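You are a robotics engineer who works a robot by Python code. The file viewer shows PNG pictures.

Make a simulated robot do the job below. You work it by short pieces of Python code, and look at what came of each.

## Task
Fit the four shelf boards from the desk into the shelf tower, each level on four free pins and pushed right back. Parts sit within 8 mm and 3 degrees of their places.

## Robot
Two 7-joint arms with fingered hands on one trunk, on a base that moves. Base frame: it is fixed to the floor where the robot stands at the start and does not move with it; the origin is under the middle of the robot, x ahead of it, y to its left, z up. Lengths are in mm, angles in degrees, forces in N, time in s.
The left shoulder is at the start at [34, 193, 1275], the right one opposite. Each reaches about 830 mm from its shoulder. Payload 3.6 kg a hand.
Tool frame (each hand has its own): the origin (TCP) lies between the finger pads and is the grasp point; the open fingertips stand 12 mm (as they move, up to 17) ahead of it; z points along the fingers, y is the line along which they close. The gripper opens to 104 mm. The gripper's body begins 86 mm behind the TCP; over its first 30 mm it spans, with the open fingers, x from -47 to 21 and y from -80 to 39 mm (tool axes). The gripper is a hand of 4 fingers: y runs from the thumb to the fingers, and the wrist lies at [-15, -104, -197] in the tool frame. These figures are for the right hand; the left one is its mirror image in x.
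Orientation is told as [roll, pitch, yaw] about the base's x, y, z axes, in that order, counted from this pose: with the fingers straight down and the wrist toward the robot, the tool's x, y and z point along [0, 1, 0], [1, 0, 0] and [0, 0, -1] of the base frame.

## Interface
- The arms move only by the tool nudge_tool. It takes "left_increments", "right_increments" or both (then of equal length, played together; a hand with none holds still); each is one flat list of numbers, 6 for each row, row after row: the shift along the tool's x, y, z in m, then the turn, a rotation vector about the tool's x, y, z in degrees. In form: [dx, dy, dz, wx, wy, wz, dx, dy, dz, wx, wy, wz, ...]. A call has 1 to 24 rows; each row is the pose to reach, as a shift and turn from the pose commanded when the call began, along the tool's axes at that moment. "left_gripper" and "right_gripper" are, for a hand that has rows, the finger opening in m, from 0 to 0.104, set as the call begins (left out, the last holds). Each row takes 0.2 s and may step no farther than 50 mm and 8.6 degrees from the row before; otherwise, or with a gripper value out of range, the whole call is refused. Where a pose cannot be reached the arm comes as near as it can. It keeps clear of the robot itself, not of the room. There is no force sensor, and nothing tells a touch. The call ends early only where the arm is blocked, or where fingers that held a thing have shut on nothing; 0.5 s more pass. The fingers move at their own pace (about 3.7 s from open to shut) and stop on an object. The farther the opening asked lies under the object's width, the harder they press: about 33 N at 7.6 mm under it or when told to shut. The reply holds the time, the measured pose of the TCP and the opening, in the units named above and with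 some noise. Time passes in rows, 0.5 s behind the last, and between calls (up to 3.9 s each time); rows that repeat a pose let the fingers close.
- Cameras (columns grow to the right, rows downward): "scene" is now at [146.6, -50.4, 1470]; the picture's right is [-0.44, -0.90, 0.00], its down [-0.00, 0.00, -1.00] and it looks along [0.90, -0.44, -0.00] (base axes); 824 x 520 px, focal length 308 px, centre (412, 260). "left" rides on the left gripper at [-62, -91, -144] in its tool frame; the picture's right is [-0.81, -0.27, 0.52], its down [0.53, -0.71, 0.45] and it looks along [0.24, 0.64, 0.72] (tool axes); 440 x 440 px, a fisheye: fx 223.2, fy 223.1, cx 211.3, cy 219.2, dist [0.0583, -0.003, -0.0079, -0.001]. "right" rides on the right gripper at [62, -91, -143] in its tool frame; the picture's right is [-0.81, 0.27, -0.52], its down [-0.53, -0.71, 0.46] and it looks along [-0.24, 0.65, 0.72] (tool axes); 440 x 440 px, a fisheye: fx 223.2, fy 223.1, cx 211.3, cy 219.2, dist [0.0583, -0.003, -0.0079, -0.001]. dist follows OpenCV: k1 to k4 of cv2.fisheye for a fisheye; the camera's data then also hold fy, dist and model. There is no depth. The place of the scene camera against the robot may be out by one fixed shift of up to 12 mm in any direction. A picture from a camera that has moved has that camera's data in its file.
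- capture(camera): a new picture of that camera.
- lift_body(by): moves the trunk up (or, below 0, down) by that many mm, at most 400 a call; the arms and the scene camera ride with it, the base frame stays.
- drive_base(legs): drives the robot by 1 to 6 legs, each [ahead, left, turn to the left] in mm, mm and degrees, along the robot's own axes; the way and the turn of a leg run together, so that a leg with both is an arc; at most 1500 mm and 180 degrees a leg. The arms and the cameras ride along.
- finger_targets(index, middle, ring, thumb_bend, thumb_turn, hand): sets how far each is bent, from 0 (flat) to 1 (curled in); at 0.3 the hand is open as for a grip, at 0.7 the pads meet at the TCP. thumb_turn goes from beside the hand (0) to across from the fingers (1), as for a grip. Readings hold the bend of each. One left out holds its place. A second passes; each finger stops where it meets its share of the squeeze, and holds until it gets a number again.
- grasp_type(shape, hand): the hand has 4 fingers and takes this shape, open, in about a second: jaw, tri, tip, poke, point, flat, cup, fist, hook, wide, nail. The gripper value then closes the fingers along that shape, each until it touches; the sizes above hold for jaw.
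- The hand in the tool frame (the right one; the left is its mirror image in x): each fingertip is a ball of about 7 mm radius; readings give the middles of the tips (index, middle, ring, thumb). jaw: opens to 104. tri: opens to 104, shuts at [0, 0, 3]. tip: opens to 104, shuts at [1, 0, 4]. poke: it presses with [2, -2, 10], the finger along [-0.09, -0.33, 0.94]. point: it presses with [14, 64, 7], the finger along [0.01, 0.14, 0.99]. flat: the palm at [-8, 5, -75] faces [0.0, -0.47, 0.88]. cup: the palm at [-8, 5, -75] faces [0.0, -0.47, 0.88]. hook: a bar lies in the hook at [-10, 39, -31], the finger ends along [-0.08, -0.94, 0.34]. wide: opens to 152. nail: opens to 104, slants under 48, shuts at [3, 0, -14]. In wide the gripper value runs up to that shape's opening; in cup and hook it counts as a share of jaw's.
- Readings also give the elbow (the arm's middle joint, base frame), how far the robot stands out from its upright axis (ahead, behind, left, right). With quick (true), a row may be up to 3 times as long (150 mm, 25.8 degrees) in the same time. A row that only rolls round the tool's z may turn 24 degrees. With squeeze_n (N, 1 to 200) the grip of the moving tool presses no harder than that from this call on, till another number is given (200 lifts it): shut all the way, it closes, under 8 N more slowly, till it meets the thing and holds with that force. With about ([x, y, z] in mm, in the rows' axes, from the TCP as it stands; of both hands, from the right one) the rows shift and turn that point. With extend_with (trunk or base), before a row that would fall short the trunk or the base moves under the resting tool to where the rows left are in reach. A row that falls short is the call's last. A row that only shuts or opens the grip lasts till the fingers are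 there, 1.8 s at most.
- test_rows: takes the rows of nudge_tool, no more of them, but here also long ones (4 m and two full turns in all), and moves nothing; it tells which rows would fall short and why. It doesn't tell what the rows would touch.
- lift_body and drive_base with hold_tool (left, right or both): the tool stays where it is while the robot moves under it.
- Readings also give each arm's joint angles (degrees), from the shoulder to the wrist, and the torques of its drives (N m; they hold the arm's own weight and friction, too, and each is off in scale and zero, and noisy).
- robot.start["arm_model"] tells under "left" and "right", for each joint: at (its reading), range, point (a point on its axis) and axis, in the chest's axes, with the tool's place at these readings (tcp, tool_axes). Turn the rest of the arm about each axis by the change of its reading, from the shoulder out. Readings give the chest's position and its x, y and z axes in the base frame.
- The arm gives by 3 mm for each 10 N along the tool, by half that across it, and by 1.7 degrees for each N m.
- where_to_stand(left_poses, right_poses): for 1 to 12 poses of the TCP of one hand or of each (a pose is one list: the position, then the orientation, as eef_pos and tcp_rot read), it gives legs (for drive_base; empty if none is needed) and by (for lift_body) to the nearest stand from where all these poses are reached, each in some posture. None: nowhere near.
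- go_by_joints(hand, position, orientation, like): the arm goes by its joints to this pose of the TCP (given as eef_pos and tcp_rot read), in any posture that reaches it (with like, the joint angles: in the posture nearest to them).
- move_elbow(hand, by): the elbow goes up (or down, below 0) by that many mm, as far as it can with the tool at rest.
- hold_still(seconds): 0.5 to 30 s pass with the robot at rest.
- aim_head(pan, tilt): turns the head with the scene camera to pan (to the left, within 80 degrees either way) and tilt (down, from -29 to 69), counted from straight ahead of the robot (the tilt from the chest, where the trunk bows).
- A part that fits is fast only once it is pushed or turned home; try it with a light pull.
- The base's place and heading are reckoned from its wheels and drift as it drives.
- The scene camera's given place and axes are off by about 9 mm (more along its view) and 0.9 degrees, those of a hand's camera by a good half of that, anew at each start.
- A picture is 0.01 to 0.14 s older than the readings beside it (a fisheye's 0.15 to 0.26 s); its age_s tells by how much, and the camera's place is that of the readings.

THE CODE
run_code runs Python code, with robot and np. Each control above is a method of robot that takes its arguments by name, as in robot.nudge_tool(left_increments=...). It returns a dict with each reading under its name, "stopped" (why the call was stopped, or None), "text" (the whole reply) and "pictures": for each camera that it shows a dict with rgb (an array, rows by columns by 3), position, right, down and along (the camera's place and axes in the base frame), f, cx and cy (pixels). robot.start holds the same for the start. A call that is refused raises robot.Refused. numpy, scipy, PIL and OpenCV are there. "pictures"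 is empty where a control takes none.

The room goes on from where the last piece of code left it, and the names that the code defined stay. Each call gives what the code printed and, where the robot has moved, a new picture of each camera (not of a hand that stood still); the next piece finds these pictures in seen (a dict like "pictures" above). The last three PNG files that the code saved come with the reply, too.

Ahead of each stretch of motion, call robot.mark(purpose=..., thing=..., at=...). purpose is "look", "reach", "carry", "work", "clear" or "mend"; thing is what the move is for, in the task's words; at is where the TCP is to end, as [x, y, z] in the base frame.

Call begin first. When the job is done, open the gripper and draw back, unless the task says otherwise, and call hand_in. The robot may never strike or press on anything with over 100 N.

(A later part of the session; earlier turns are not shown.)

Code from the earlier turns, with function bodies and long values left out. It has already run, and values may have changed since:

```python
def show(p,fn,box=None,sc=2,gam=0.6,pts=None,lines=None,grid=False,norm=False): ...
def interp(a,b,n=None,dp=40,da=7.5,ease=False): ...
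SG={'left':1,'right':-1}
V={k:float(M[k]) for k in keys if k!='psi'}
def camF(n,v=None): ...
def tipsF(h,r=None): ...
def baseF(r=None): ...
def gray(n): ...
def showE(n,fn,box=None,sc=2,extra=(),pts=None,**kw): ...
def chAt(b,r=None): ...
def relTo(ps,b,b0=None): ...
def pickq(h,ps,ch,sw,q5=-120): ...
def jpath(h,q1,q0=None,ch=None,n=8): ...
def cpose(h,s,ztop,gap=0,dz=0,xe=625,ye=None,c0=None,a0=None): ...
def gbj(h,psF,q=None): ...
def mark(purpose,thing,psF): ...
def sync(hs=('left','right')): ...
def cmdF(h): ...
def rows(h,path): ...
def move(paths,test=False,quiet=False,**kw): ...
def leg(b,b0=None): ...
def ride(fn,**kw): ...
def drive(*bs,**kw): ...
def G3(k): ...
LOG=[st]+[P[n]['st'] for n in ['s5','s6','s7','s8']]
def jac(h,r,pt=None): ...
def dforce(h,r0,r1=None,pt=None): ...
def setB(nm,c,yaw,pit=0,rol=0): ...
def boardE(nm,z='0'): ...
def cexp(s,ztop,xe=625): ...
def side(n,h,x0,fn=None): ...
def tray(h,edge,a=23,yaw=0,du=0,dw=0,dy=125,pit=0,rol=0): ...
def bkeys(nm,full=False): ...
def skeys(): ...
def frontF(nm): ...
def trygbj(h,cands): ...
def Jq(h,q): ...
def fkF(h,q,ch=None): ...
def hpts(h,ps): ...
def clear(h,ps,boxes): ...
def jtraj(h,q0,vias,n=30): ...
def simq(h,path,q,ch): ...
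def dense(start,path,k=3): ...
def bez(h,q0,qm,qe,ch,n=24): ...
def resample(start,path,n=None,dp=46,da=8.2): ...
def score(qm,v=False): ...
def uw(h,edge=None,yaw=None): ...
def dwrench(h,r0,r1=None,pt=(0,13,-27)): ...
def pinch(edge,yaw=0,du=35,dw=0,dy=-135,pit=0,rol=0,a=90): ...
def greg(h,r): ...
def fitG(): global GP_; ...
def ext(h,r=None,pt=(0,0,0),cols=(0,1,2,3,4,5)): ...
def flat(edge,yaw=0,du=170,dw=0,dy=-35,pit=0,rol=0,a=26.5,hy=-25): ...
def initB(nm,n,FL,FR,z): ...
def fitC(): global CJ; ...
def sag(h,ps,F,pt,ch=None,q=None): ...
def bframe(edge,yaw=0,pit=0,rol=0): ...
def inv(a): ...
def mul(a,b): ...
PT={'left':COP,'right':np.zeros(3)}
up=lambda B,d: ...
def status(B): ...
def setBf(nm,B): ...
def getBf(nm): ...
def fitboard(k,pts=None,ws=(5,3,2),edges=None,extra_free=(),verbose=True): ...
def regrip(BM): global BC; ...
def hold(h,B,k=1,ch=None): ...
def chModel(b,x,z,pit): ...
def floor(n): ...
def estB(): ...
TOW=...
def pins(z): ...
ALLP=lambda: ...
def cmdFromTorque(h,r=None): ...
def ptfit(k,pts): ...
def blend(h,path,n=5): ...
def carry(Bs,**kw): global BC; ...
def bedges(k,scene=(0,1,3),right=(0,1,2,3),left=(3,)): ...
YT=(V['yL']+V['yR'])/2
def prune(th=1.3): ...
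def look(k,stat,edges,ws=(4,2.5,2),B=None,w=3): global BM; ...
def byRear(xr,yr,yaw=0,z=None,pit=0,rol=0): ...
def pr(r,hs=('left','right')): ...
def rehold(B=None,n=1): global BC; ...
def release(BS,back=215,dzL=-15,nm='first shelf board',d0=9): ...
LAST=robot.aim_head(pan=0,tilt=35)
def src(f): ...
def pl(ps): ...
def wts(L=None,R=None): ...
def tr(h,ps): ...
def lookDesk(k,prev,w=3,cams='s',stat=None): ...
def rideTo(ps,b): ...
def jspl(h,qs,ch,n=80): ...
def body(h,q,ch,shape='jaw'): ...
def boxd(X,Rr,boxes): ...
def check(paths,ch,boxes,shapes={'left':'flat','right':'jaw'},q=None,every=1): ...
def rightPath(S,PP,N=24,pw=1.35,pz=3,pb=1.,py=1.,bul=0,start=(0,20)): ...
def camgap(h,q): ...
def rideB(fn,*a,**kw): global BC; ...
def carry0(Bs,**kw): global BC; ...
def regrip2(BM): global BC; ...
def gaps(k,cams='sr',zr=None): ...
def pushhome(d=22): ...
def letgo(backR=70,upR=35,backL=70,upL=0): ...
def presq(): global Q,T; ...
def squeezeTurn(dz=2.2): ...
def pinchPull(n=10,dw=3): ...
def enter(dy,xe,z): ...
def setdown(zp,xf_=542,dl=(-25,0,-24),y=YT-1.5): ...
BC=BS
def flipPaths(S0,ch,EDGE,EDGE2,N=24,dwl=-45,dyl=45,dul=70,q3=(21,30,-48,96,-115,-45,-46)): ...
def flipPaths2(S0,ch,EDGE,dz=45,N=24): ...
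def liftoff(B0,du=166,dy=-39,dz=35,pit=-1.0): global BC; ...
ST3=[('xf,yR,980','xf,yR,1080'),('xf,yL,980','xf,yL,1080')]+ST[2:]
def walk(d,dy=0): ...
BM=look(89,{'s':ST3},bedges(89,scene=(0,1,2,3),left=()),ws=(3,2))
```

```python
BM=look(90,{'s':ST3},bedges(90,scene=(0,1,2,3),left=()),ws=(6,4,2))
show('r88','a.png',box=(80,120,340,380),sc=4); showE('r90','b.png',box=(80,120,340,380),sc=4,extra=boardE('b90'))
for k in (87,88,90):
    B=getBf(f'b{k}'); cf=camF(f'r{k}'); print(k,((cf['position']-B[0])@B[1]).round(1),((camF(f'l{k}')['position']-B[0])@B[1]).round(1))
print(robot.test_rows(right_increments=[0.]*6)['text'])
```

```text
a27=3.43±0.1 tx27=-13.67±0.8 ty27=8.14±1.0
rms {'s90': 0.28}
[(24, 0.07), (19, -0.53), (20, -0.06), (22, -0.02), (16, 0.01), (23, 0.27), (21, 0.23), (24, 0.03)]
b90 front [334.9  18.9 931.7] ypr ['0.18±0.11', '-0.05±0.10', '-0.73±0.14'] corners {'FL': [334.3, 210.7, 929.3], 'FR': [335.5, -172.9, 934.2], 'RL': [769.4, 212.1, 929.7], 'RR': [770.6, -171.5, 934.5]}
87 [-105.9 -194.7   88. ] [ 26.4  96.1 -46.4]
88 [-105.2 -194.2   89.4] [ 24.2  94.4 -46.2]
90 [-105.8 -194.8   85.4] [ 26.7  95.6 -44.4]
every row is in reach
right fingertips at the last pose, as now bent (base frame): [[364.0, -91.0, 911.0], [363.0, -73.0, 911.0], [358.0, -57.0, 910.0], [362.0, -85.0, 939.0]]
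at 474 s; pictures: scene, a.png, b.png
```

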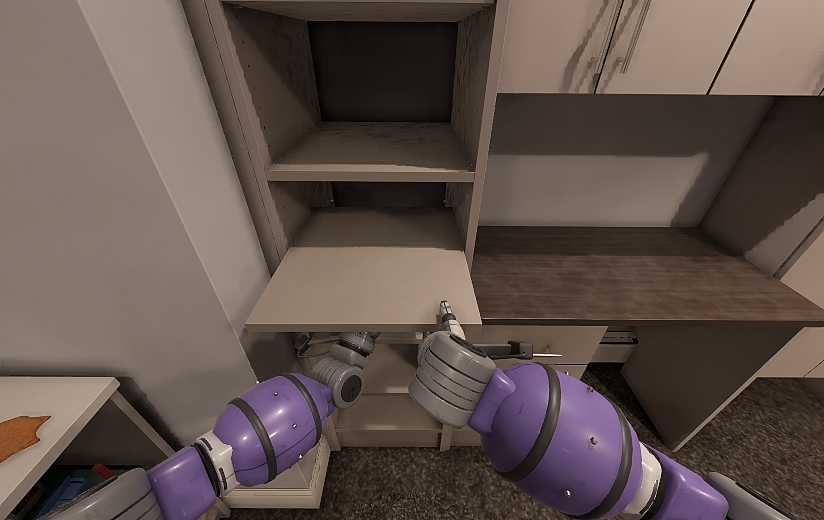

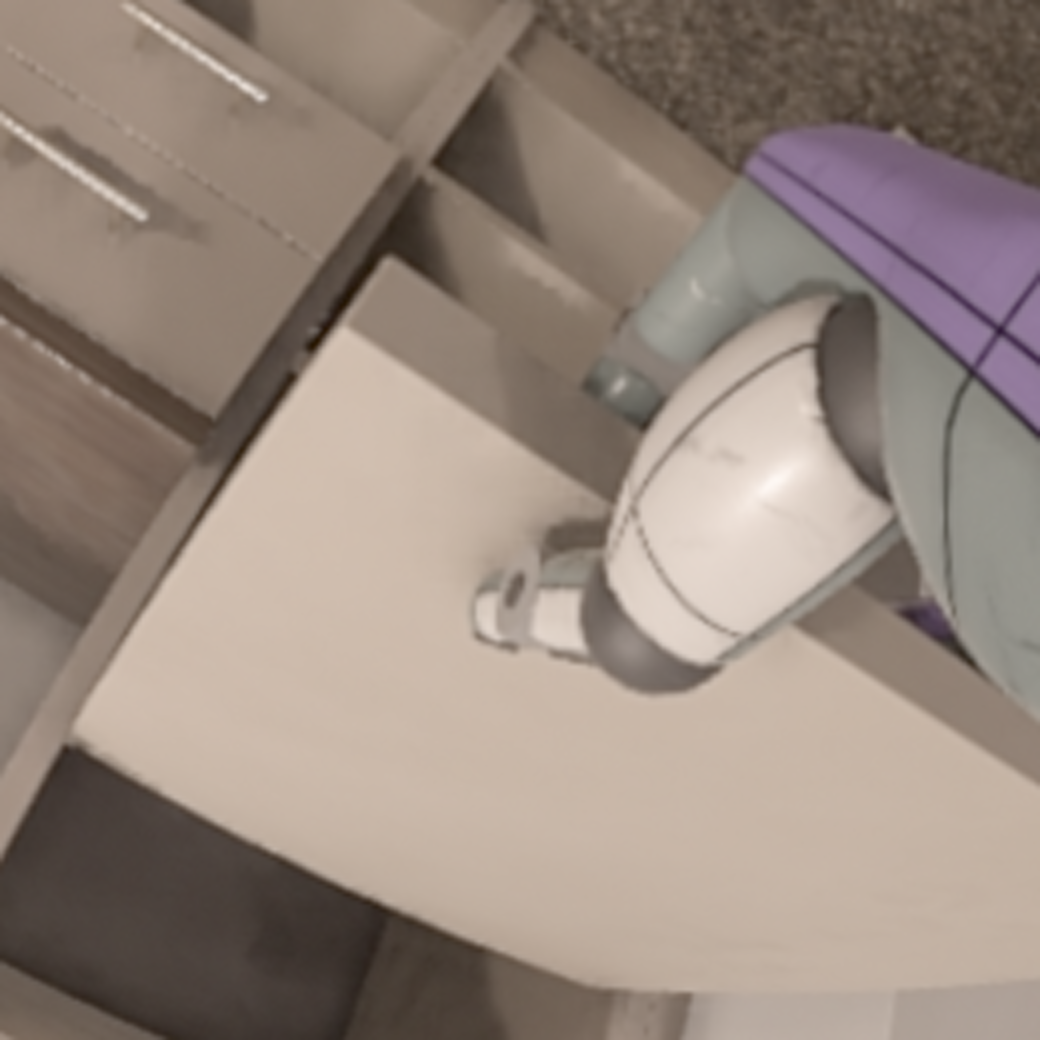

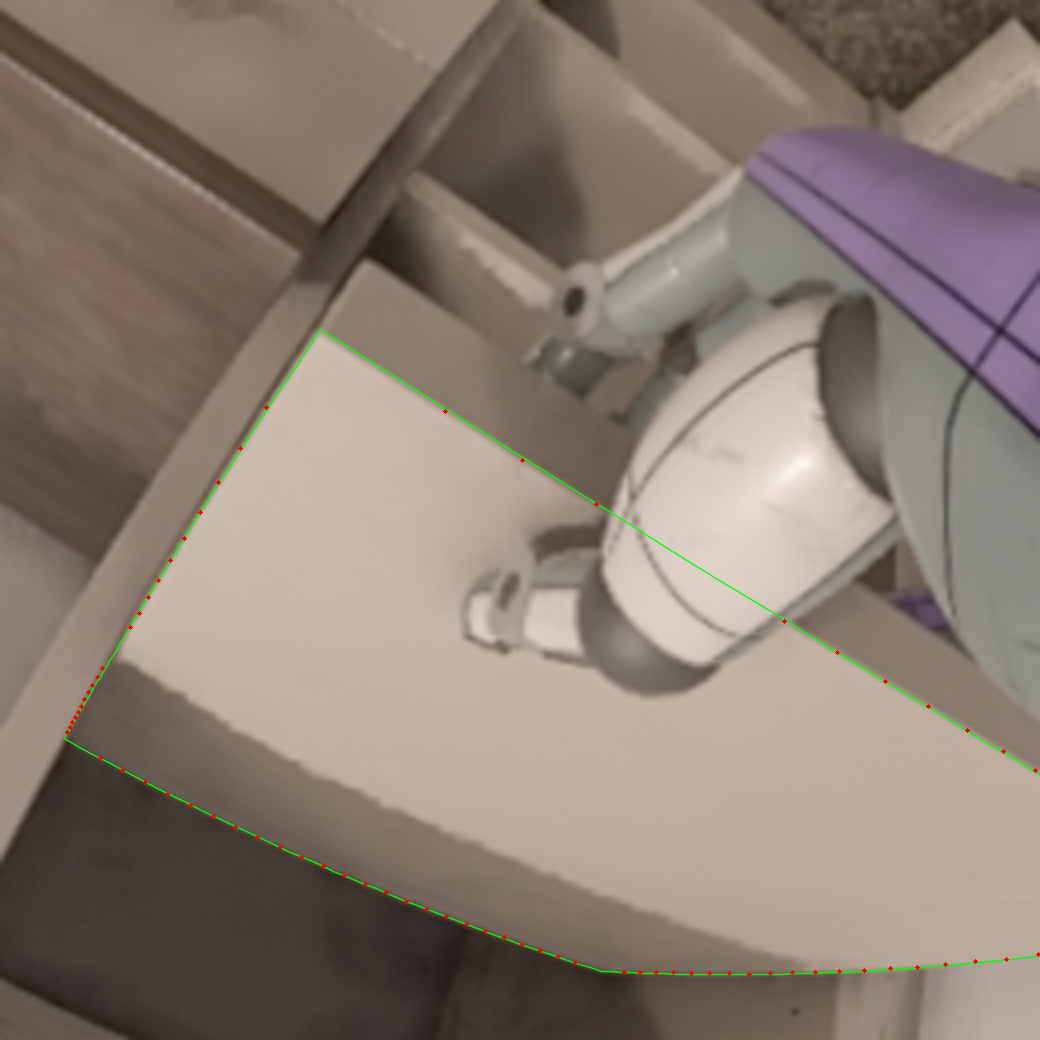

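```python
BC=estB()
r=carry0(interp(BC,bframe([335,YT-1.9,928],0,0,0.3),n=2))
r=walk(187,-0.5)
ST4=[('xf,yR,960','xf,yR,1080'),('xf,yL,960','xf,yL,1080'),('xf,yR,1120','xf,yR,1300'),('xf,yL,1120','xf,yL,1300'),TOW[4],('xb,yL,1120','xb,yL,1340'),('xb,yR,1120','xb,yR,1340'),TOW[9],('xd,-450,zd','xd,-800,zd'),('xc,-220,zc','xc,-600,zc')]
BM=look(91,{'s':ST4},bedges(91,scene=(0,1,2),right=(0,1,3),left=()),ws=(5,3,2))
showE('s91','a.png',sc=2,extra=ST4+boardE('b91'),pts=ALLP()); showE('r91','b.png',sc=2,extra=boardE('b91'))
status(BM)
```

```text
left [446.6, 31.9, 970.3] [179.7, 27.5, -21.9] w 0.0 flat [0.0, 0.0, 0.0, 0.7, 0.0] [[-12.0, 95.8, -25.2], [11.0, 106.8, -19.9], [32.9, 96.2, -24.0], [-36.2, 58.1, -47.1]]
   q [65.9, 17.8, -60.8, 62.4, -119.9, -42.9, -18.4] tau [40.53, -5.33, 9.8, 17.5, -1.8, -8.05, -0.64] elb [33.8, 223.9, 939.0]
right [362.9, -88.2, 915.5] [39.1, 88.3, -137.0] w 8.9 jaw [0.68, 0.67, 0.68, 0.62, 1.0] [[1.1, 9.5, 3.6], [-10.2, 11.1, 4.1], [-27.1, 11.0, 0.1], [-1.0, -18.2, 2.4]]
   q [65.8, 25.3, -59.4, 114.5, 0.3, -86.2, -118.5] tau [7.04, 1.39, 2.18, 1.34, 0.99, -1.02, 0.22] elb [61.7, -343.1, 947.8]
t 475.1 trunk [-406.0, 130.0] base [-218.0, -51.6, 3.3] chest [-164.3, -51.5, 1181.5] [0.8822, 0.052, -0.4679] out [753.0, 260.0, 343.0, 373.0]
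EXTRA {"left joints allow a turn about the tool's z of": [60.0, -50.0], "right joints allow a turn about the tool's z of": [280.0, -90.0]}
   lag left [  0.3   0.3 -15.6] [ 1.7  3.1 -0. ]
   lag right [ 2.9 -1.2  5.2] [-0.1 -0.6  0.1]
left off [ 1.1 -0.2  0.3] [ 0.4  0.2 -0.2] F [-2.36 -6.11 33.76 -0.5   0.69  1.93] tips [[197.2, -42.6, -24.1], [198.5, -68.6, -24.3], [178.9, -83.6, -22.8], [168.1, -2.2, -26.5]]
right off [-0.1 -3.1  0.1] [ 0.1 -0.1  0.4] F [-3.99 -1.68 -9.19  0.02 -0.1  -0.09] tips [[38.5, -138.1, -21.3], [38.9, -126.8, -23.2], [34.8, -110.0, -23.4], [37.9, -135.4, 6.3]]
legs [[187.0, -0.1, 0.0]]
left [635.8, 44.6, 969.6] [179.4, 27.4, -22.3] w 95.9 flat [0.0, 0.0, 0.0, 0.71, 0.0] [[-12.0, 95.8, -25.2], [9.7, 105.9, -19.0], [32.1, 98.1, -24.6], [-34.0, 58.9, -46.5]]
   q [66.1, 17.6, -61.1, 62.0, -120.0, -43.3, -17.6] tau [40.36, -5.05, 10.33, 16.98, -1.7, -8.56, -0.7] elb [222.1, 235.1, 941.6]
right [552.0, -72.6, 914.1] [25.2, 88.5, -150.5] w 7.8 jaw [0.67, 0.68, 0.68, 0.62, 1.0] [[11.9, 10.4, 3.7], [-11.8, 10.1, 3.9], [-27.1, 11.0, 0.1], [-0.2, -17.4, 2.5]]
   q [65.7, 25.6, -59.2, 114.8, 0.7, -85.8, -118.5] tau [6.84, 1.21, 2.1, 1.64, 1.12, -0.73, 0.05] elb [249.6, -333.1, 952.4]
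t 477.2 trunk [-406.0, 130.0] base [-28.7, -42.9, 3.7] chest [25.2, -39.0, 1182.3] [0.8822, 0.0546, -0.4677] out [753.0, 260.0, 342.0, 375.0]
None [523.764  21.956 927.659] [-18.054 -50.051   0.269]
left [-2.2  2.4  0.7]
right [ 0.7  1.5 -0.2]
a28=3.54±0.1 tx28=-12.30±0.6 ty28=8.07±0.8
rms {'s91': 0.24}
[(24, -0.05), (14, 0.28), (18, -0.15), (16, -0.02), (24, 0.01), (24, -0.17)]
b91 front [524.1  15.6 926.6] ypr ['0.46±0.19', '-0.24±0.14', '0.52±0.19'] corners {'FL': [522.6, 207.4, 928.4], 'FR': [525.7, -176.3, 924.9], 'RL': [957.7, 210.9, 930.2], 'RR': [960.8, -172.8, 926.7]}
left off [0.2 1.7 0.6] [-0.1  0.5 -1. ] F [-1.08 -5.59 31.89 -0.87 -0.14  2.06] tips [[195.7, -42.4, -24.1], [196.8, -67.0, -22.8], [178.5, -83.0, -23.7], [167.1, -4.0, -26.4]]
right off [-2.2  2.3  0.4] [0.3 0.1 0.2] F [-4.08 -2.26 -9.08  0.15 -0.1   0.38] tips [[36.5, -143.4, -21.8], [36.6, -119.7, -21.9], [32.6, -104.5, -23.0], [36.0, -130.8, 5.8]]
at 477 s; pictures: scene, right, left, a.png, b.png
```

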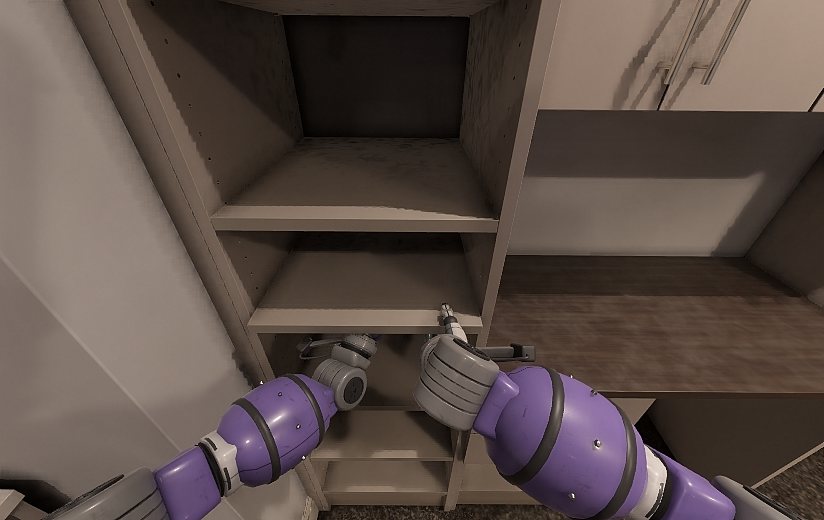

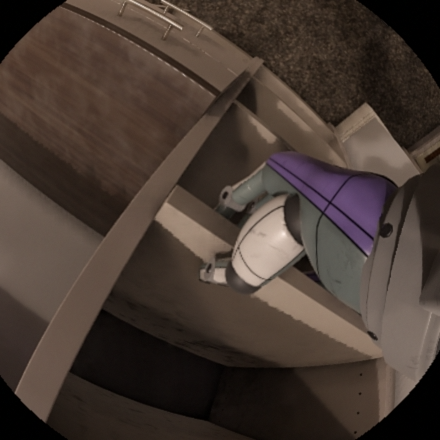

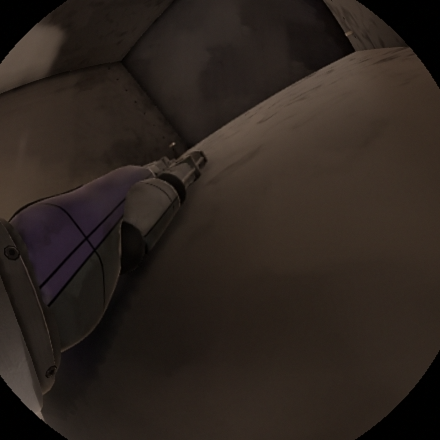

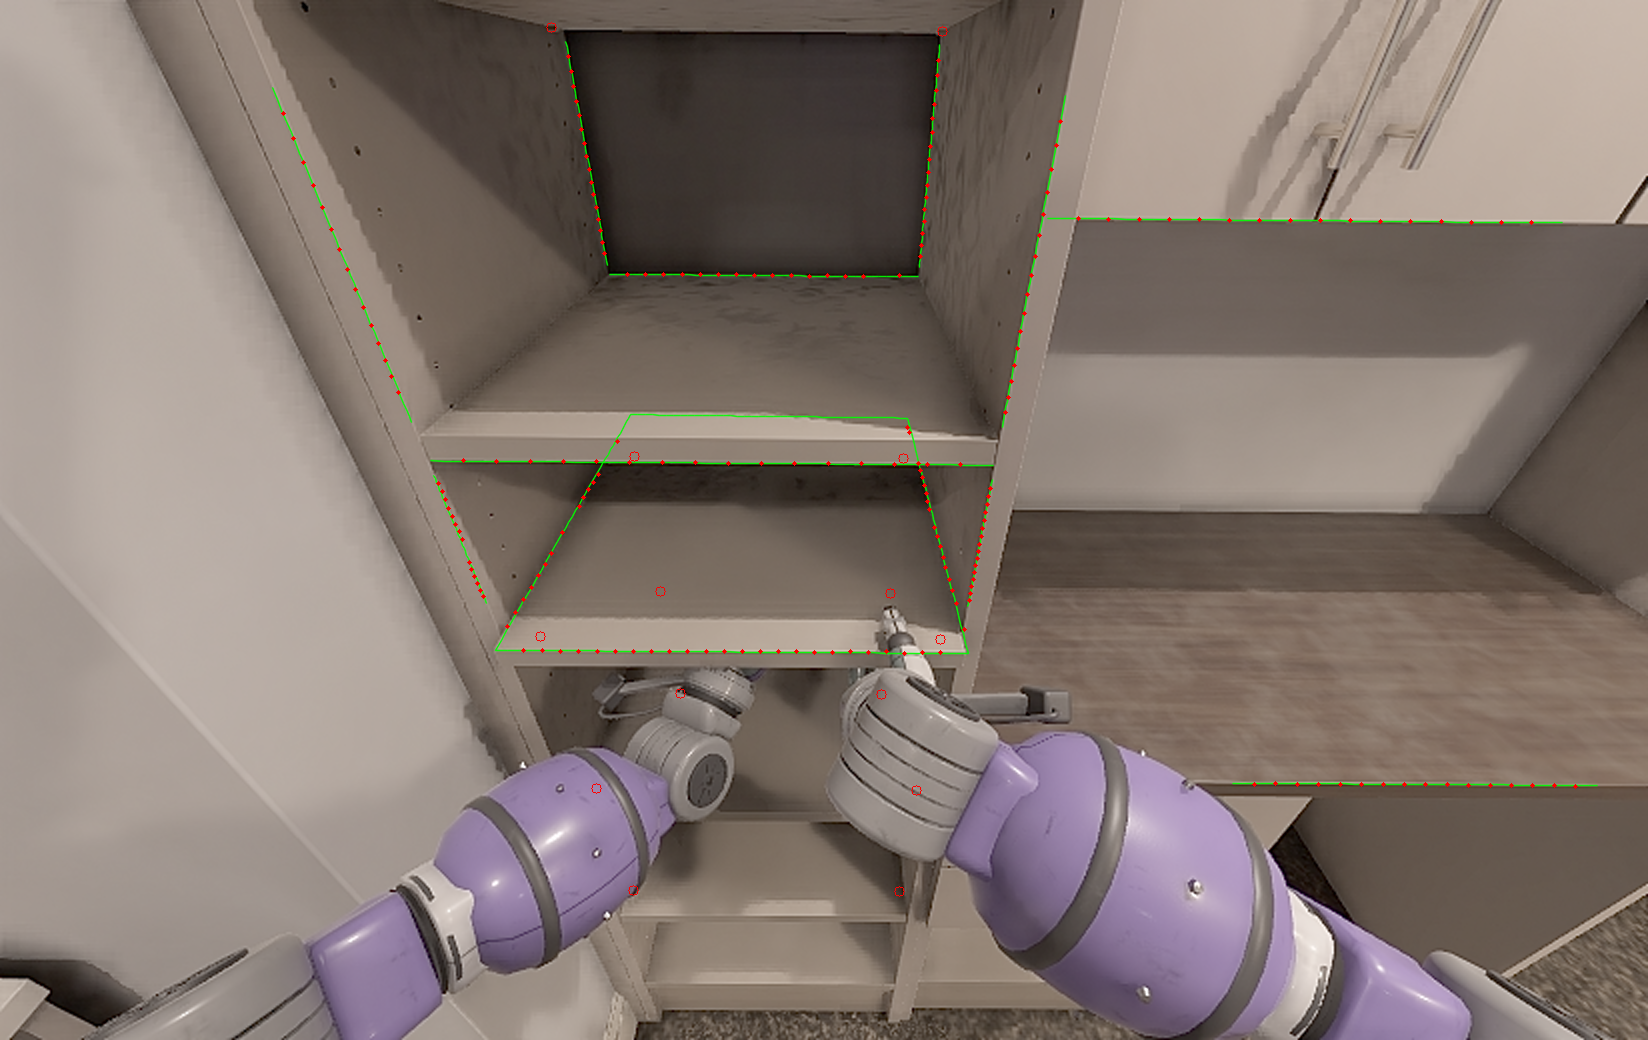

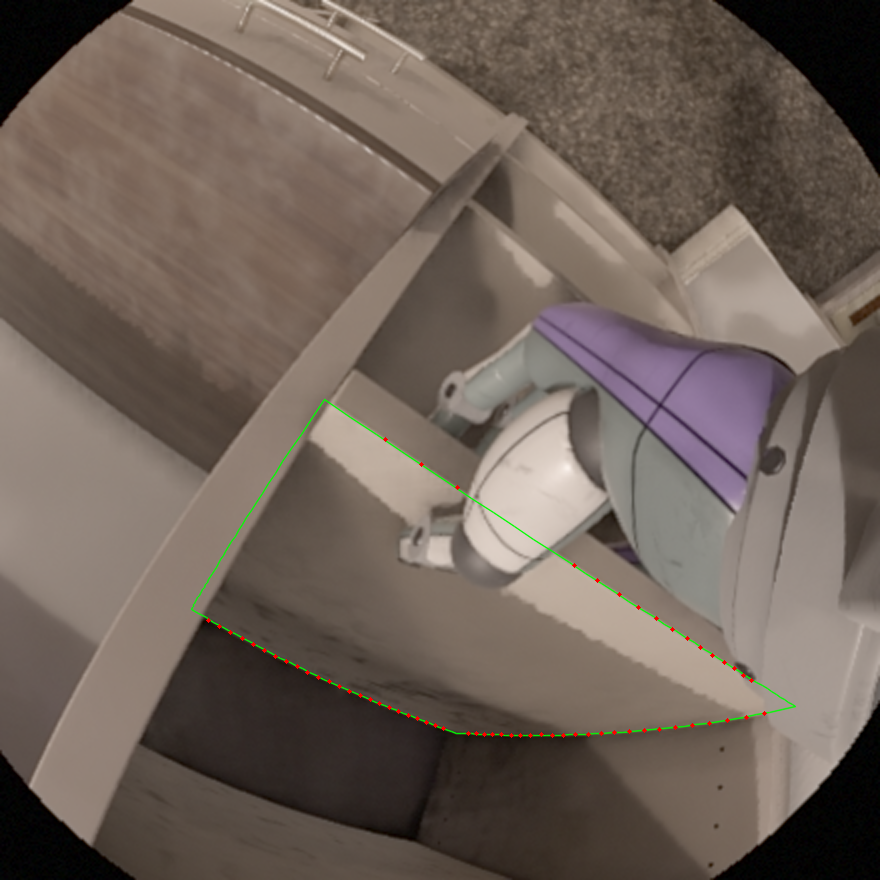

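```python
BC=bframe([523,YT-1.8,927],0.2,0,0.2)
BS,pp=setdown(V['z3'],xf_=541,y=YT-1.8)
t_=robot.test_rows(**{h+'_increments':rows(h,p) for h,p in pp.items()})['text'].split('\n')[0]; print(t_)
if t_.startswith('every'):
    r=move(pp); BC=BS; status(BS); LOG.append(r)
    BM=look(92,{'s':ST4},bedges(92,scene=(0,1,2),right=(0,1,3),left=()),ws=(4,2),B=BS)
    showE('s92','a.png',box=(190,180,530,380),sc=4,extra=boardE('b92'))
    showE('l92','b.png',sc=2,pts=ALLP(),gam=.5,norm=True)
```

```text
every row is in reach
left [625.8, 45.4, 919.0] [179.2, 26.7, -21.5] w 0.0 flat [0.0, 0.01, 0.0, 0.32, 0.0] [[-11.0, 94.6, -21.5], [10.6, 104.2, -17.4], [33.2, 97.9, -23.7], [-39.7, 56.8, -47.4]]
   q [65.9, 12.4, -65.4, 47.6, -123.7, -53.5, -10.7] tau [17.33, -1.36, 2.42, 4.12, -0.3, -1.24, -0.09] elb [227.7, 206.6, 935.6]
right [568.9, -70.7, 888.4] [46.0, 87.5, -130.2] w 9.7 jaw [0.66, 0.66, 0.67, 0.61, 1.0] [[8.0, 11.8, 3.6], [-10.0, 12.4, 4.6], [-27.2, 12.1, 0.0], [1.0, -16.4, 1.5]]
   q [65.7, 24.2, -60.6, 107.7, -0.8, -81.1, -118.0] tau [14.1, 1.42, 6.43, 3.82, -1.28, -0.38, 0.22] elb [253.8, -324.8, 949.2]
t 480.1 trunk [-406.0, 130.0] base [-28.5, -42.8, 3.7] chest [23.1, -40.5, 1181.2] [0.8829, 0.0548, -0.4663] out [744.0, 260.0, 311.0, 366.0]
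EXTRA {"left joints allow a turn about the tool's z of": [40.0, -30.0], "right joints allow a turn about the tool's z of": [300.0, -100.0]}
   lag left [-1.6  1.2  1.9] [-0.  -0.3  0.3]
   lag right [-1.   1.   0.3] [-0.3  0.3  0.2]
left off [-26.6   1.2 -23.1] [-0.  -0.3  0.3] F [ 8.08 -2.62 -5.76 -0.71 -2.   -0.12] tips [[170.5, -42.3, -42.9], [170.9, -66.2, -43.3], [153.8, -83.3, -45.8], [141.2, 2.7, -49.4]]
right off [-1.   1.   0.3] [-0.3  0.3  0.2] F [-1.75 -3.62  2.55  0.11  0.05 -0.11] tips [[37.5, -141.0, -23.3], [38.4, -123.0, -24.5], [33.7, -105.9, -24.6], [36.2, -133.1, 4.7]]
a28=3.55±0.1 tx28=-12.33±0.6 ty28=8.01±0.8
rms {'s92': 0.23}
[(22, -0.02), (12, 0.15), (18, -0.17), (15, 0.02), (24, -0.1), (24, -0.08)]
b92 front [539.9  16.9 898.8] ypr ['0.30±0.19', '-0.09±0.14', '0.30±0.19'] corners {'FL': [538.9, 208.7, 899.8], 'FR': [540.9, -175.0, 897.8], 'RL': [974.0, 211.0, 900.5], 'RR': [976.0, -172.7, 898.5]}
at 480 s; pictures: scene, right, left, a.png, b.png
```

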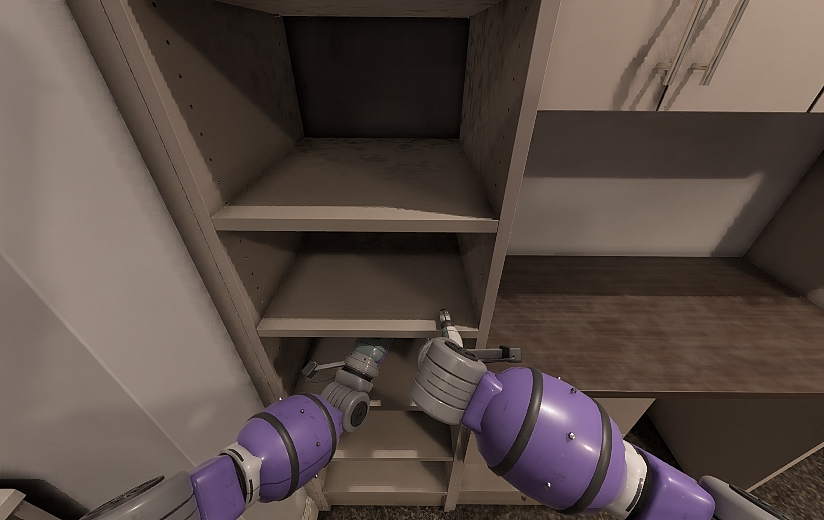

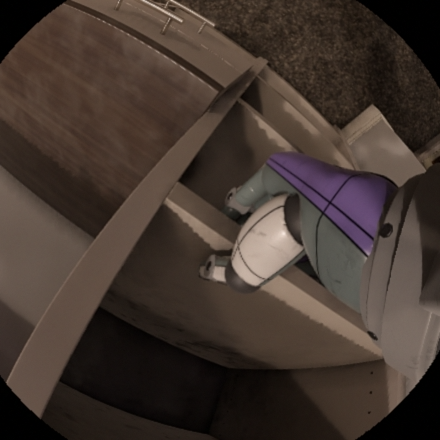

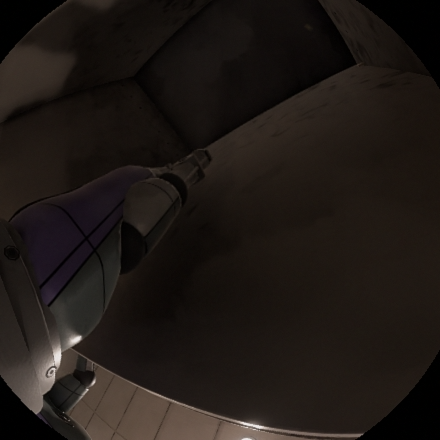

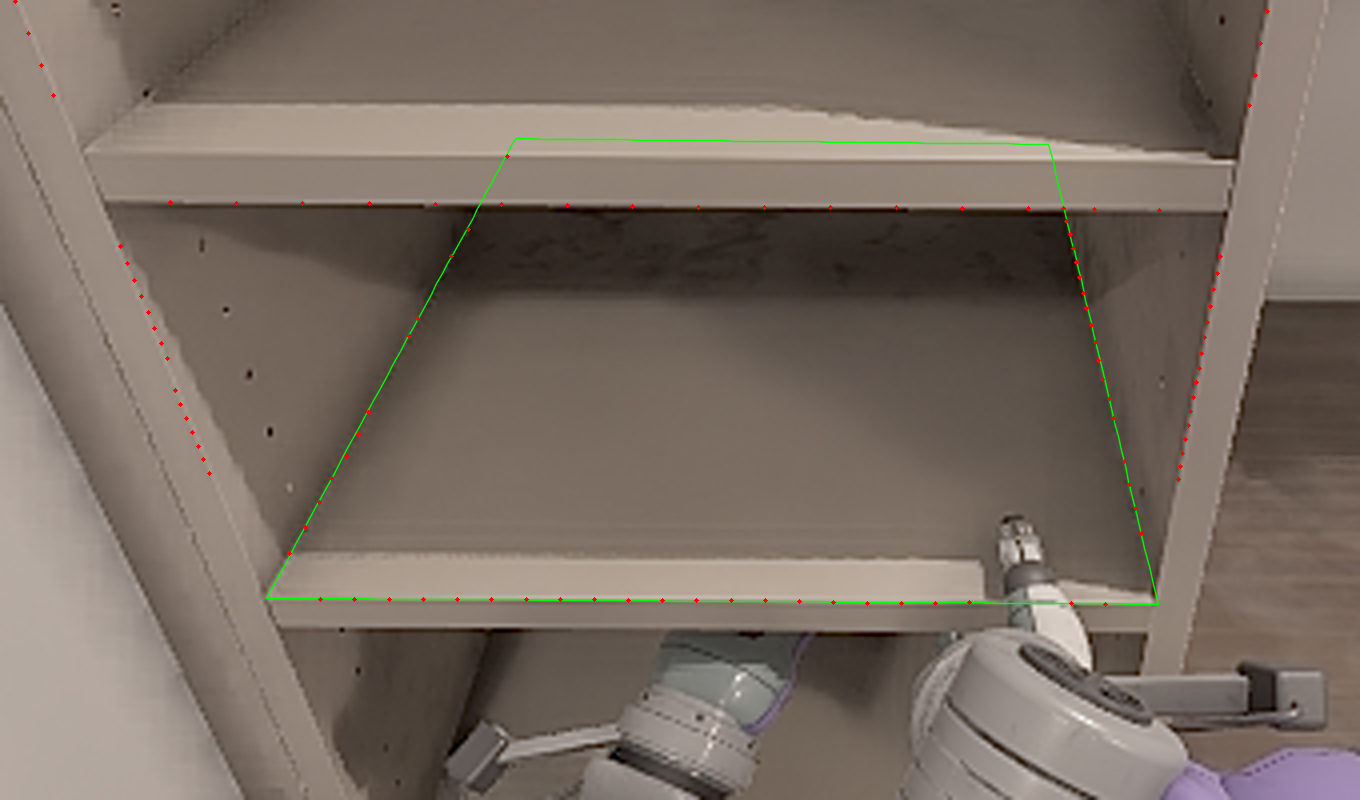

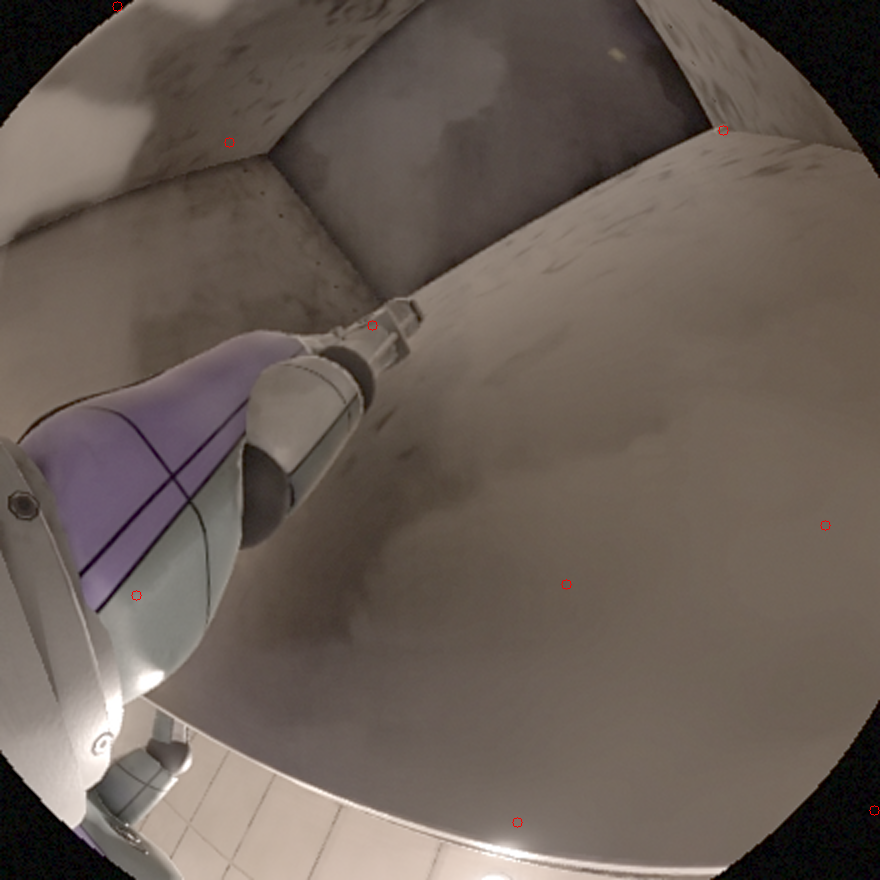

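```python
r=pushhome(25)
BM=look(93,{'s':ST4},bedges(93,scene=(0,1,2),right=(0,1,3),left=()),ws=(4,2),B=up(BS,[7,0,-1]))
showE('s93','a.png',box=(190,180,530,380),sc=4); showE('r93','b.png',sc=3,gam=.5,norm=True)
```

```text
right [580.6, -69.7, 887.6] [44.0, 87.4, -132.3] w 10.8 jaw [0.67, 0.67, 0.68, 0.61, 1.0] [[7.1, 10.1, 3.8], [-9.6, 10.6, 4.2], [-27.9, 10.8, -0.9], [0.9, -16.8, 1.5]]
   q [67.1, 23.2, -60.3, 104.2, 0.5, -79.2, -118.8] tau [21.52, 2.04, 10.42, 1.13, -2.91, 2.17, -0.11] elb [254.9, -317.3, 954.9]
t 481.7 trunk [-406.0, 130.0] base [-28.6, -42.9, 3.6] chest [20.4, -41.3, 1182.8] [0.884, 0.0547, -0.4643] out [742.0, 260.0, 310.0, 362.0]
EXTRA {"right joints allow a turn about the tool's z of": [310.0, -120.0]}
   lag right [-14.3   1.3  -1. ] [-0.3  0.4  0.1]
moved [11.7  0.3 -0.8] F [27.4  4.8 -2.1]
a28=3.55±0.1 tx28=-12.30±0.6 ty28=8.11±0.8
rms {'s93': 0.24}
[(21, 0.33), (13, -0.06), (18, 0.12), (13, -0.32), (23, 0.14), (24, -0.05)]
b93 front [547.1  17.  899.5] ypr ['0.71±0.19', '0.07±0.15', '0.02±0.20'] corners {'FL': [544.7, 208.8, 899.6], 'FR': [549.4, -174.8, 899.5], 'RL': [979.8, 214.2, 899.1], 'RR': [984.5, -169.5, 899.0]}
at 482 s; pictures: scene, right, a.png, b.png
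```

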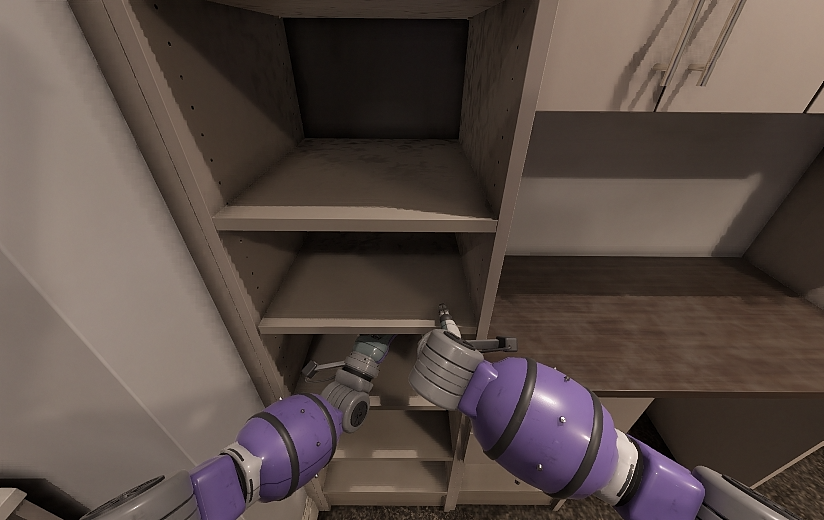

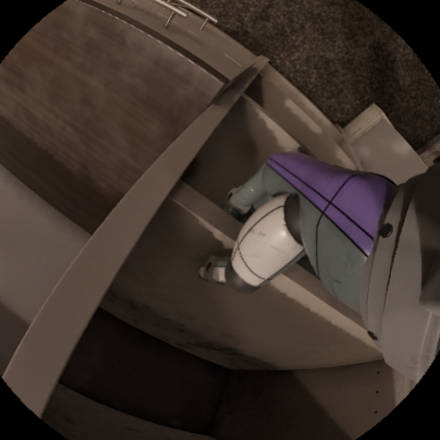

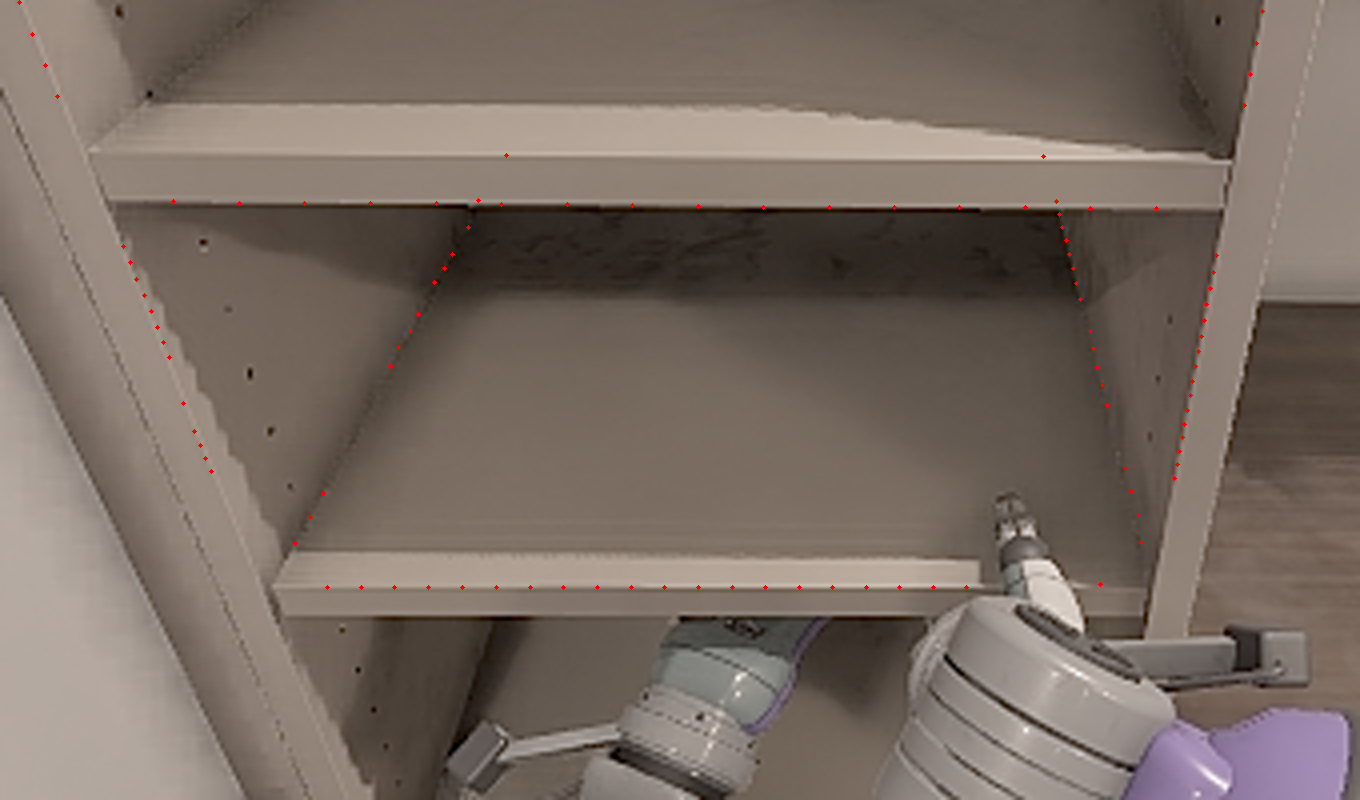

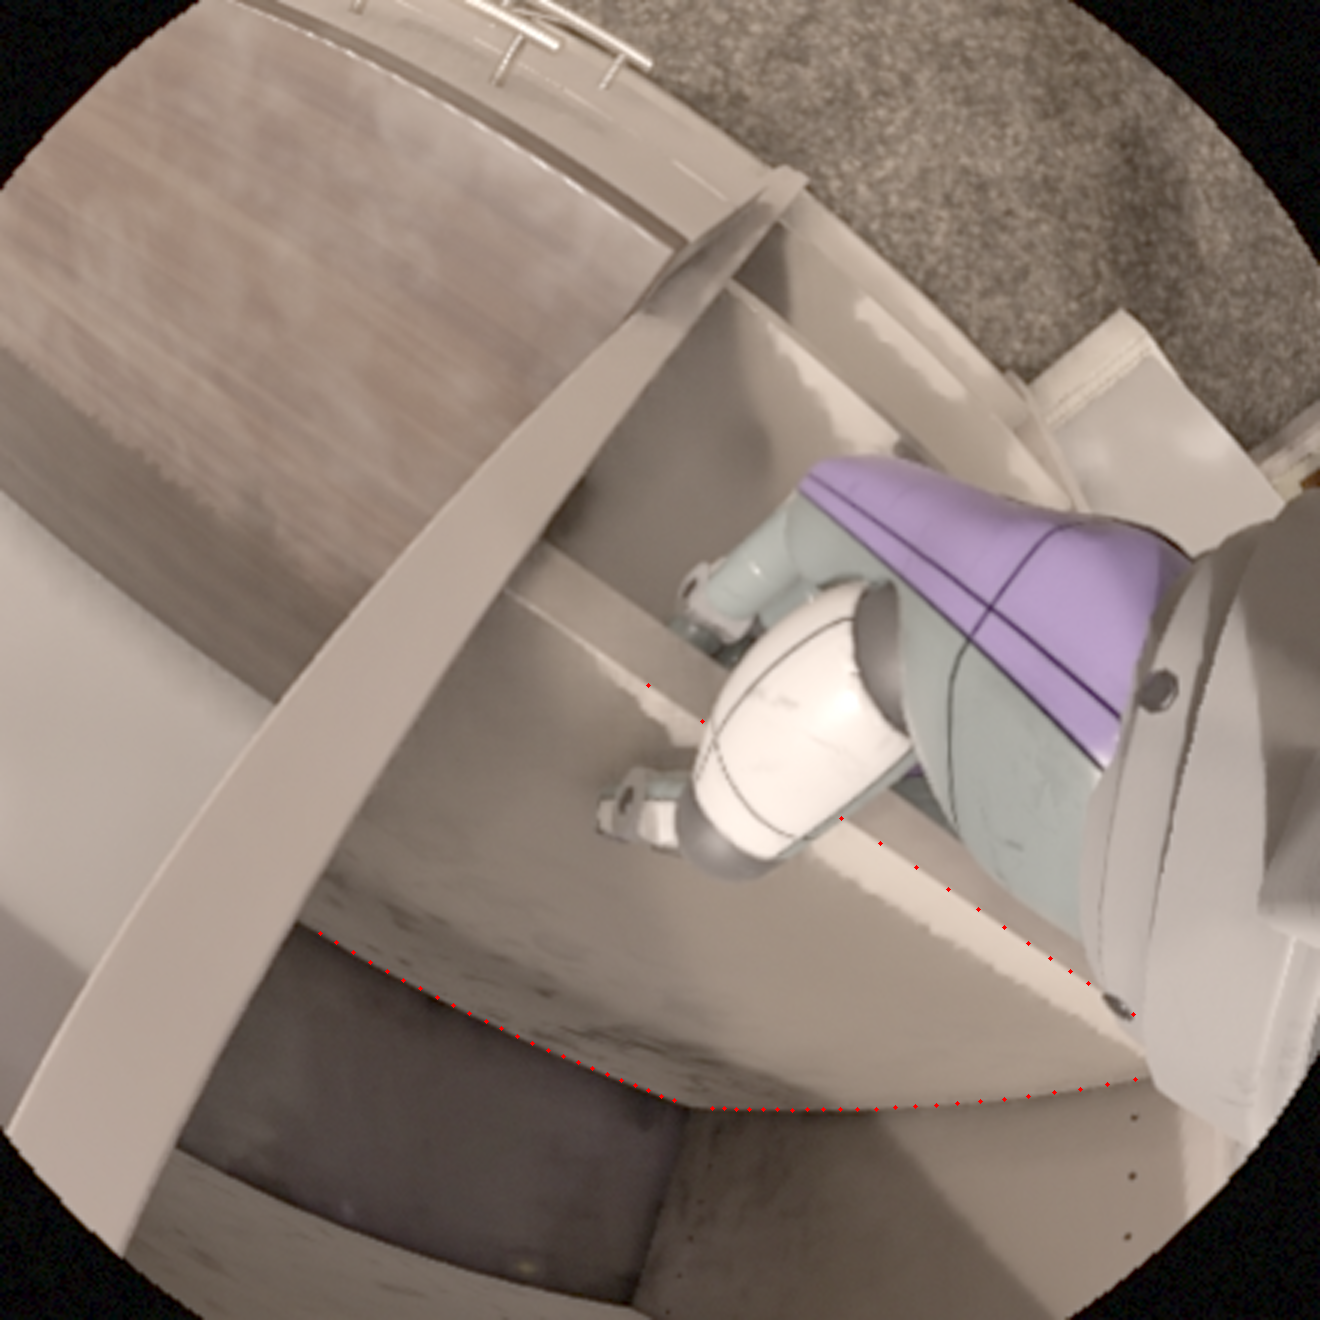

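```python
r=letgo(backR=70,upR=20,backL=70)
print(r['text'] if isinstance(r,dict) and 'text' in r else r)
```

```text
right [579.9, -70.9, 887.1] [45.4, 87.5, -131.0] w 10.8 jaw [0.67, 0.66, 0.67, 0.61, 1.0] [[6.7, 11.4, 4.3], [-9.6, 12.3, 4.0], [-27.9, 10.8, -0.9], [1.4, -16.6, 2.2]]
   q [66.8, 23.5, -60.3, 105.3, 0.1, -79.9, -118.5] tau [17.68, 1.03, 7.89, 4.79, -1.94, 0.34, 0.07] elb [260.1, -319.1, 953.3]
t 482.4 trunk [-406.0, 130.0] base [-26.8, -42.3, 3.6] chest [23.6, -40.6, 1181.2] [0.8828, 0.055, -0.4664] out [744.0, 260.0, 311.0, 363.0]
EXTRA {"right joints allow a turn about the tool's z of": [310.0, -110.0]}
   lag right [-2.3  0.1 -1.5] [-0.3  0.3 -0. ]
right [581.0, -72.1, 889.5] [46.0, 87.9, -130.4] w 98.1 jaw [0.32, 0.3, 0.3, 0.34, 0.97] [[6.4, 54.4, 4.4], [-11.0, 59.5, 4.0], [-28.4, 59.8, 0.0], [0.0, -60.5, 1.9]]
   q [66.9, 23.6, -60.1, 105.5, 0.1, -79.8, -118.4] tau [13.4, 0.28, 5.04, 3.98, -0.7, 0.26, -0.01] elb [253.4, -318.7, 952.3]
t 485.4 trunk [-406.0, 130.0] base [-27.2, -42.4, 3.6] chest [22.4, -40.8, 1182.1] [0.883, 0.0548, -0.4661] out [744.0, 260.0, 310.0, 364.0]
EXTRA {"right joints allow a turn about the tool's z of": [310.0, -110.0]}
right [510.6, -77.5, 911.6] [45.3, 88.0, -131.1] w 98.1 jaw [0.32, 0.3, 0.3, 0.34, 0.97] [[6.4, 54.4, 4.4], [-11.0, 59.5, 4.0], [-28.4, 59.8, 0.0], [0.0, -60.5, 1.9]]
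   q [62.5, 26.9, -61.8, 121.8, -3.2, -91.4, -116.2] tau [11.41, -0.17, 4.51, 3.77, -0.76, 0.23, 0.01] elb [235.0, -339.3, 941.0]
left [556.7, 49.9, 919.6] [179.2, 26.8, -21.6] w 0.0 flat [0.01, 0.0, 0.0, 0.7, 0.0] [[-11.0, 94.6, -21.5], [11.3, 106.2, -19.9], [33.2, 97.9, -23.7], [-39.7, 56.8, -47.4]]
   q [54.7, 22.3, -62.1, 71.2, -120.4, -50.3, -23.3] tau [13.92, 0.35, 2.52, 5.15, -0.44, -1.17, -0.06] elb [168.2, 256.8, 911.4]
t 487.2 trunk [-406.0, 130.0] base [-27.2, -42.4, 3.6] chest [22.5, -40.8, 1182.1] [0.883, 0.0548, -0.4662] out [674.0, 260.0, 366.0, 381.0]
EXTRA {"left joints allow a turn about the tool's z of": [70.0, -70.0], "right joints allow a turn about the tool's z of": [250.0, -80.0]}
   lag right [-1.8 -2.2  3. ] [ 0.1 -0.  -0. ]
   lag left [-0.3 -0.   2.5] [ 0.  -0.2  0.2]
t: 487.2
left_eef_pos: [556.7, 49.9, 919.6]
left_tcp_rot: [179.2, 26.8, -21.6]
left_width: 0.0
left_shape: flat
left_bend: [0.01, 0.0, 0.0, 0.7, 0.0]
left_fingertips: [[-11.0, 94.6, -21.5], [11.3, 106.2, -19.9], [33.2, 97.9, -23.7], [-39.7, 56.8, -47.4]]
left_joint angles: [54.7, 22.3, -62.1, 71.2, -120.4, -50.3, -23.3]
left_joint torques: [13.92, 0.35, 2.52, 5.15, -0.44, -1.17, -0.06]
left_elbow: [168.2, 256.8, 911.4]
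right_eef_pos: [510.6, -77.5, 911.6]
right_tcp_rot: [45.3, 88.0, -131.1]
right_width: 98.1
right_shape: jaw
right_bend: [0.32, 0.3, 0.3, 0.34, 0.97]
right_fingertips: [[6.4, 54.4, 4.4], [-11.0, 59.5, 4.0], [-28.4, 59.8, 0.0], [0.0, -60.5, 1.9]]
right_joint angles: [62.5, 26.9, -61.8, 121.8, -3.2, -91.4, -116.2]
right_joint torques: [11.41, -0.17, 4.51, 3.77, -0.76, 0.23, 0.01]
right_elbow: [235.0, -339.3, 941.0]
left joints allow a turn about the tool's z of: [70.0, -70.0]
right joints allow a turn about the tool's z of: [250.0, -80.0]
trunk travel left (down, up): [-406.0, 130.0]
robot x, y, heading: [-27.2, -42.4, 3.6]
stands out: [674.0, 260.0, 366.0, 381.0]
chest position: [22.5, -40.8, 1182.1]
chest axes: [[0.883, 0.0548, -0.4662], [-0.062, 0.9981, 0.0], [0.4653, 0.0289, 0.8847]]
head pan, tilt: [-0.1, 35.0]
at 487 s; pictures: scene, right, left
```

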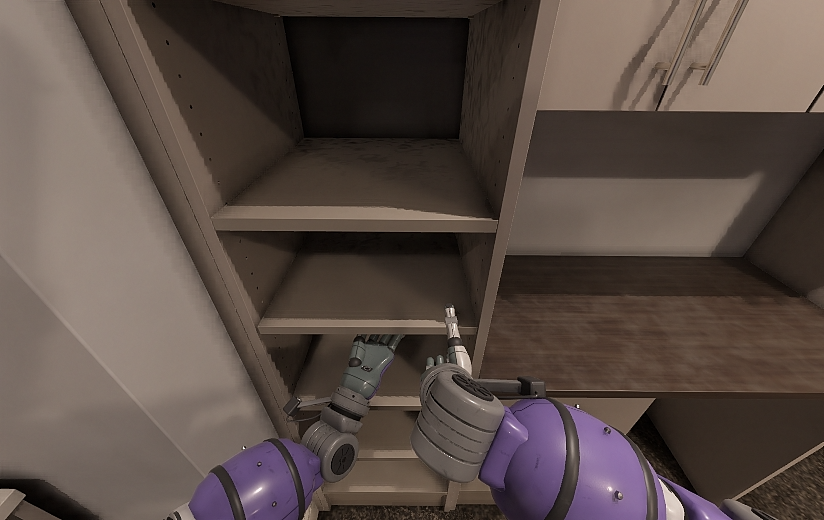

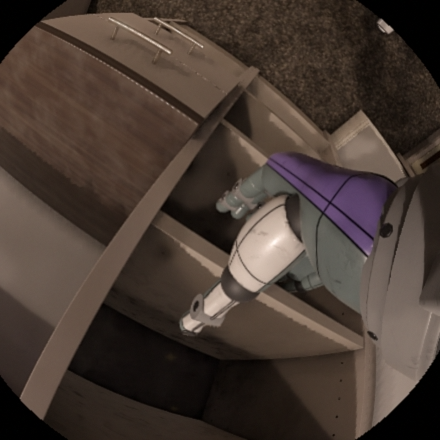

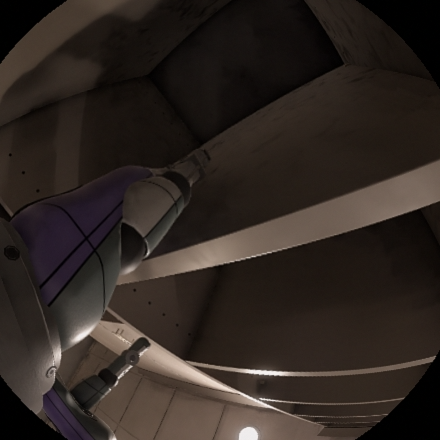

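```python
BM=look(94,{'s':ST4},bedges(94,scene=(0,1,2),right=(0,1,3),left=()),ws=(4,2),B=BM)
print(baseF())
print('left tips',np.round(tipsF('left'),1))
print('right tips',np.round(tipsF('right'),1))
```

```text
a28=3.55±0.1 tx28=-12.34±0.6 ty28=8.10±0.8
rms {'s94': 0.25}
[(23, 0.15), (9, -0.89), (16, 0.24), (20, -0.22), (24, 0.45), (24, -0.06)]
b94 front [544.1  19.6 902.6] ypr ['0.51±0.22', '0.03±0.14', '0.00±0.20'] corners {'FL': [542.4, 211.4, 902.6], 'FR': [545.8, -172.3, 902.6], 'RL': [977.5, 215.3, 902.4], 'RR': [980.9, -168.4, 902.4]}
[-17.957 -49.48    0.052]
left tips [[642.7 -15.5 857.6]
 [643.4 -40.5 854.1]
 [625.9 -56.5 854.7]
 [613.4  29.5 851.2]]
right tips [[ 519.7 -125.5  857.3]
 [ 519.2 -108.3  851.8]
 [ 515.1  -90.9  851.1]
 [ 520.  -116.3  972. ]]
at 493 s; pictures: none, as the robot has not moved
```

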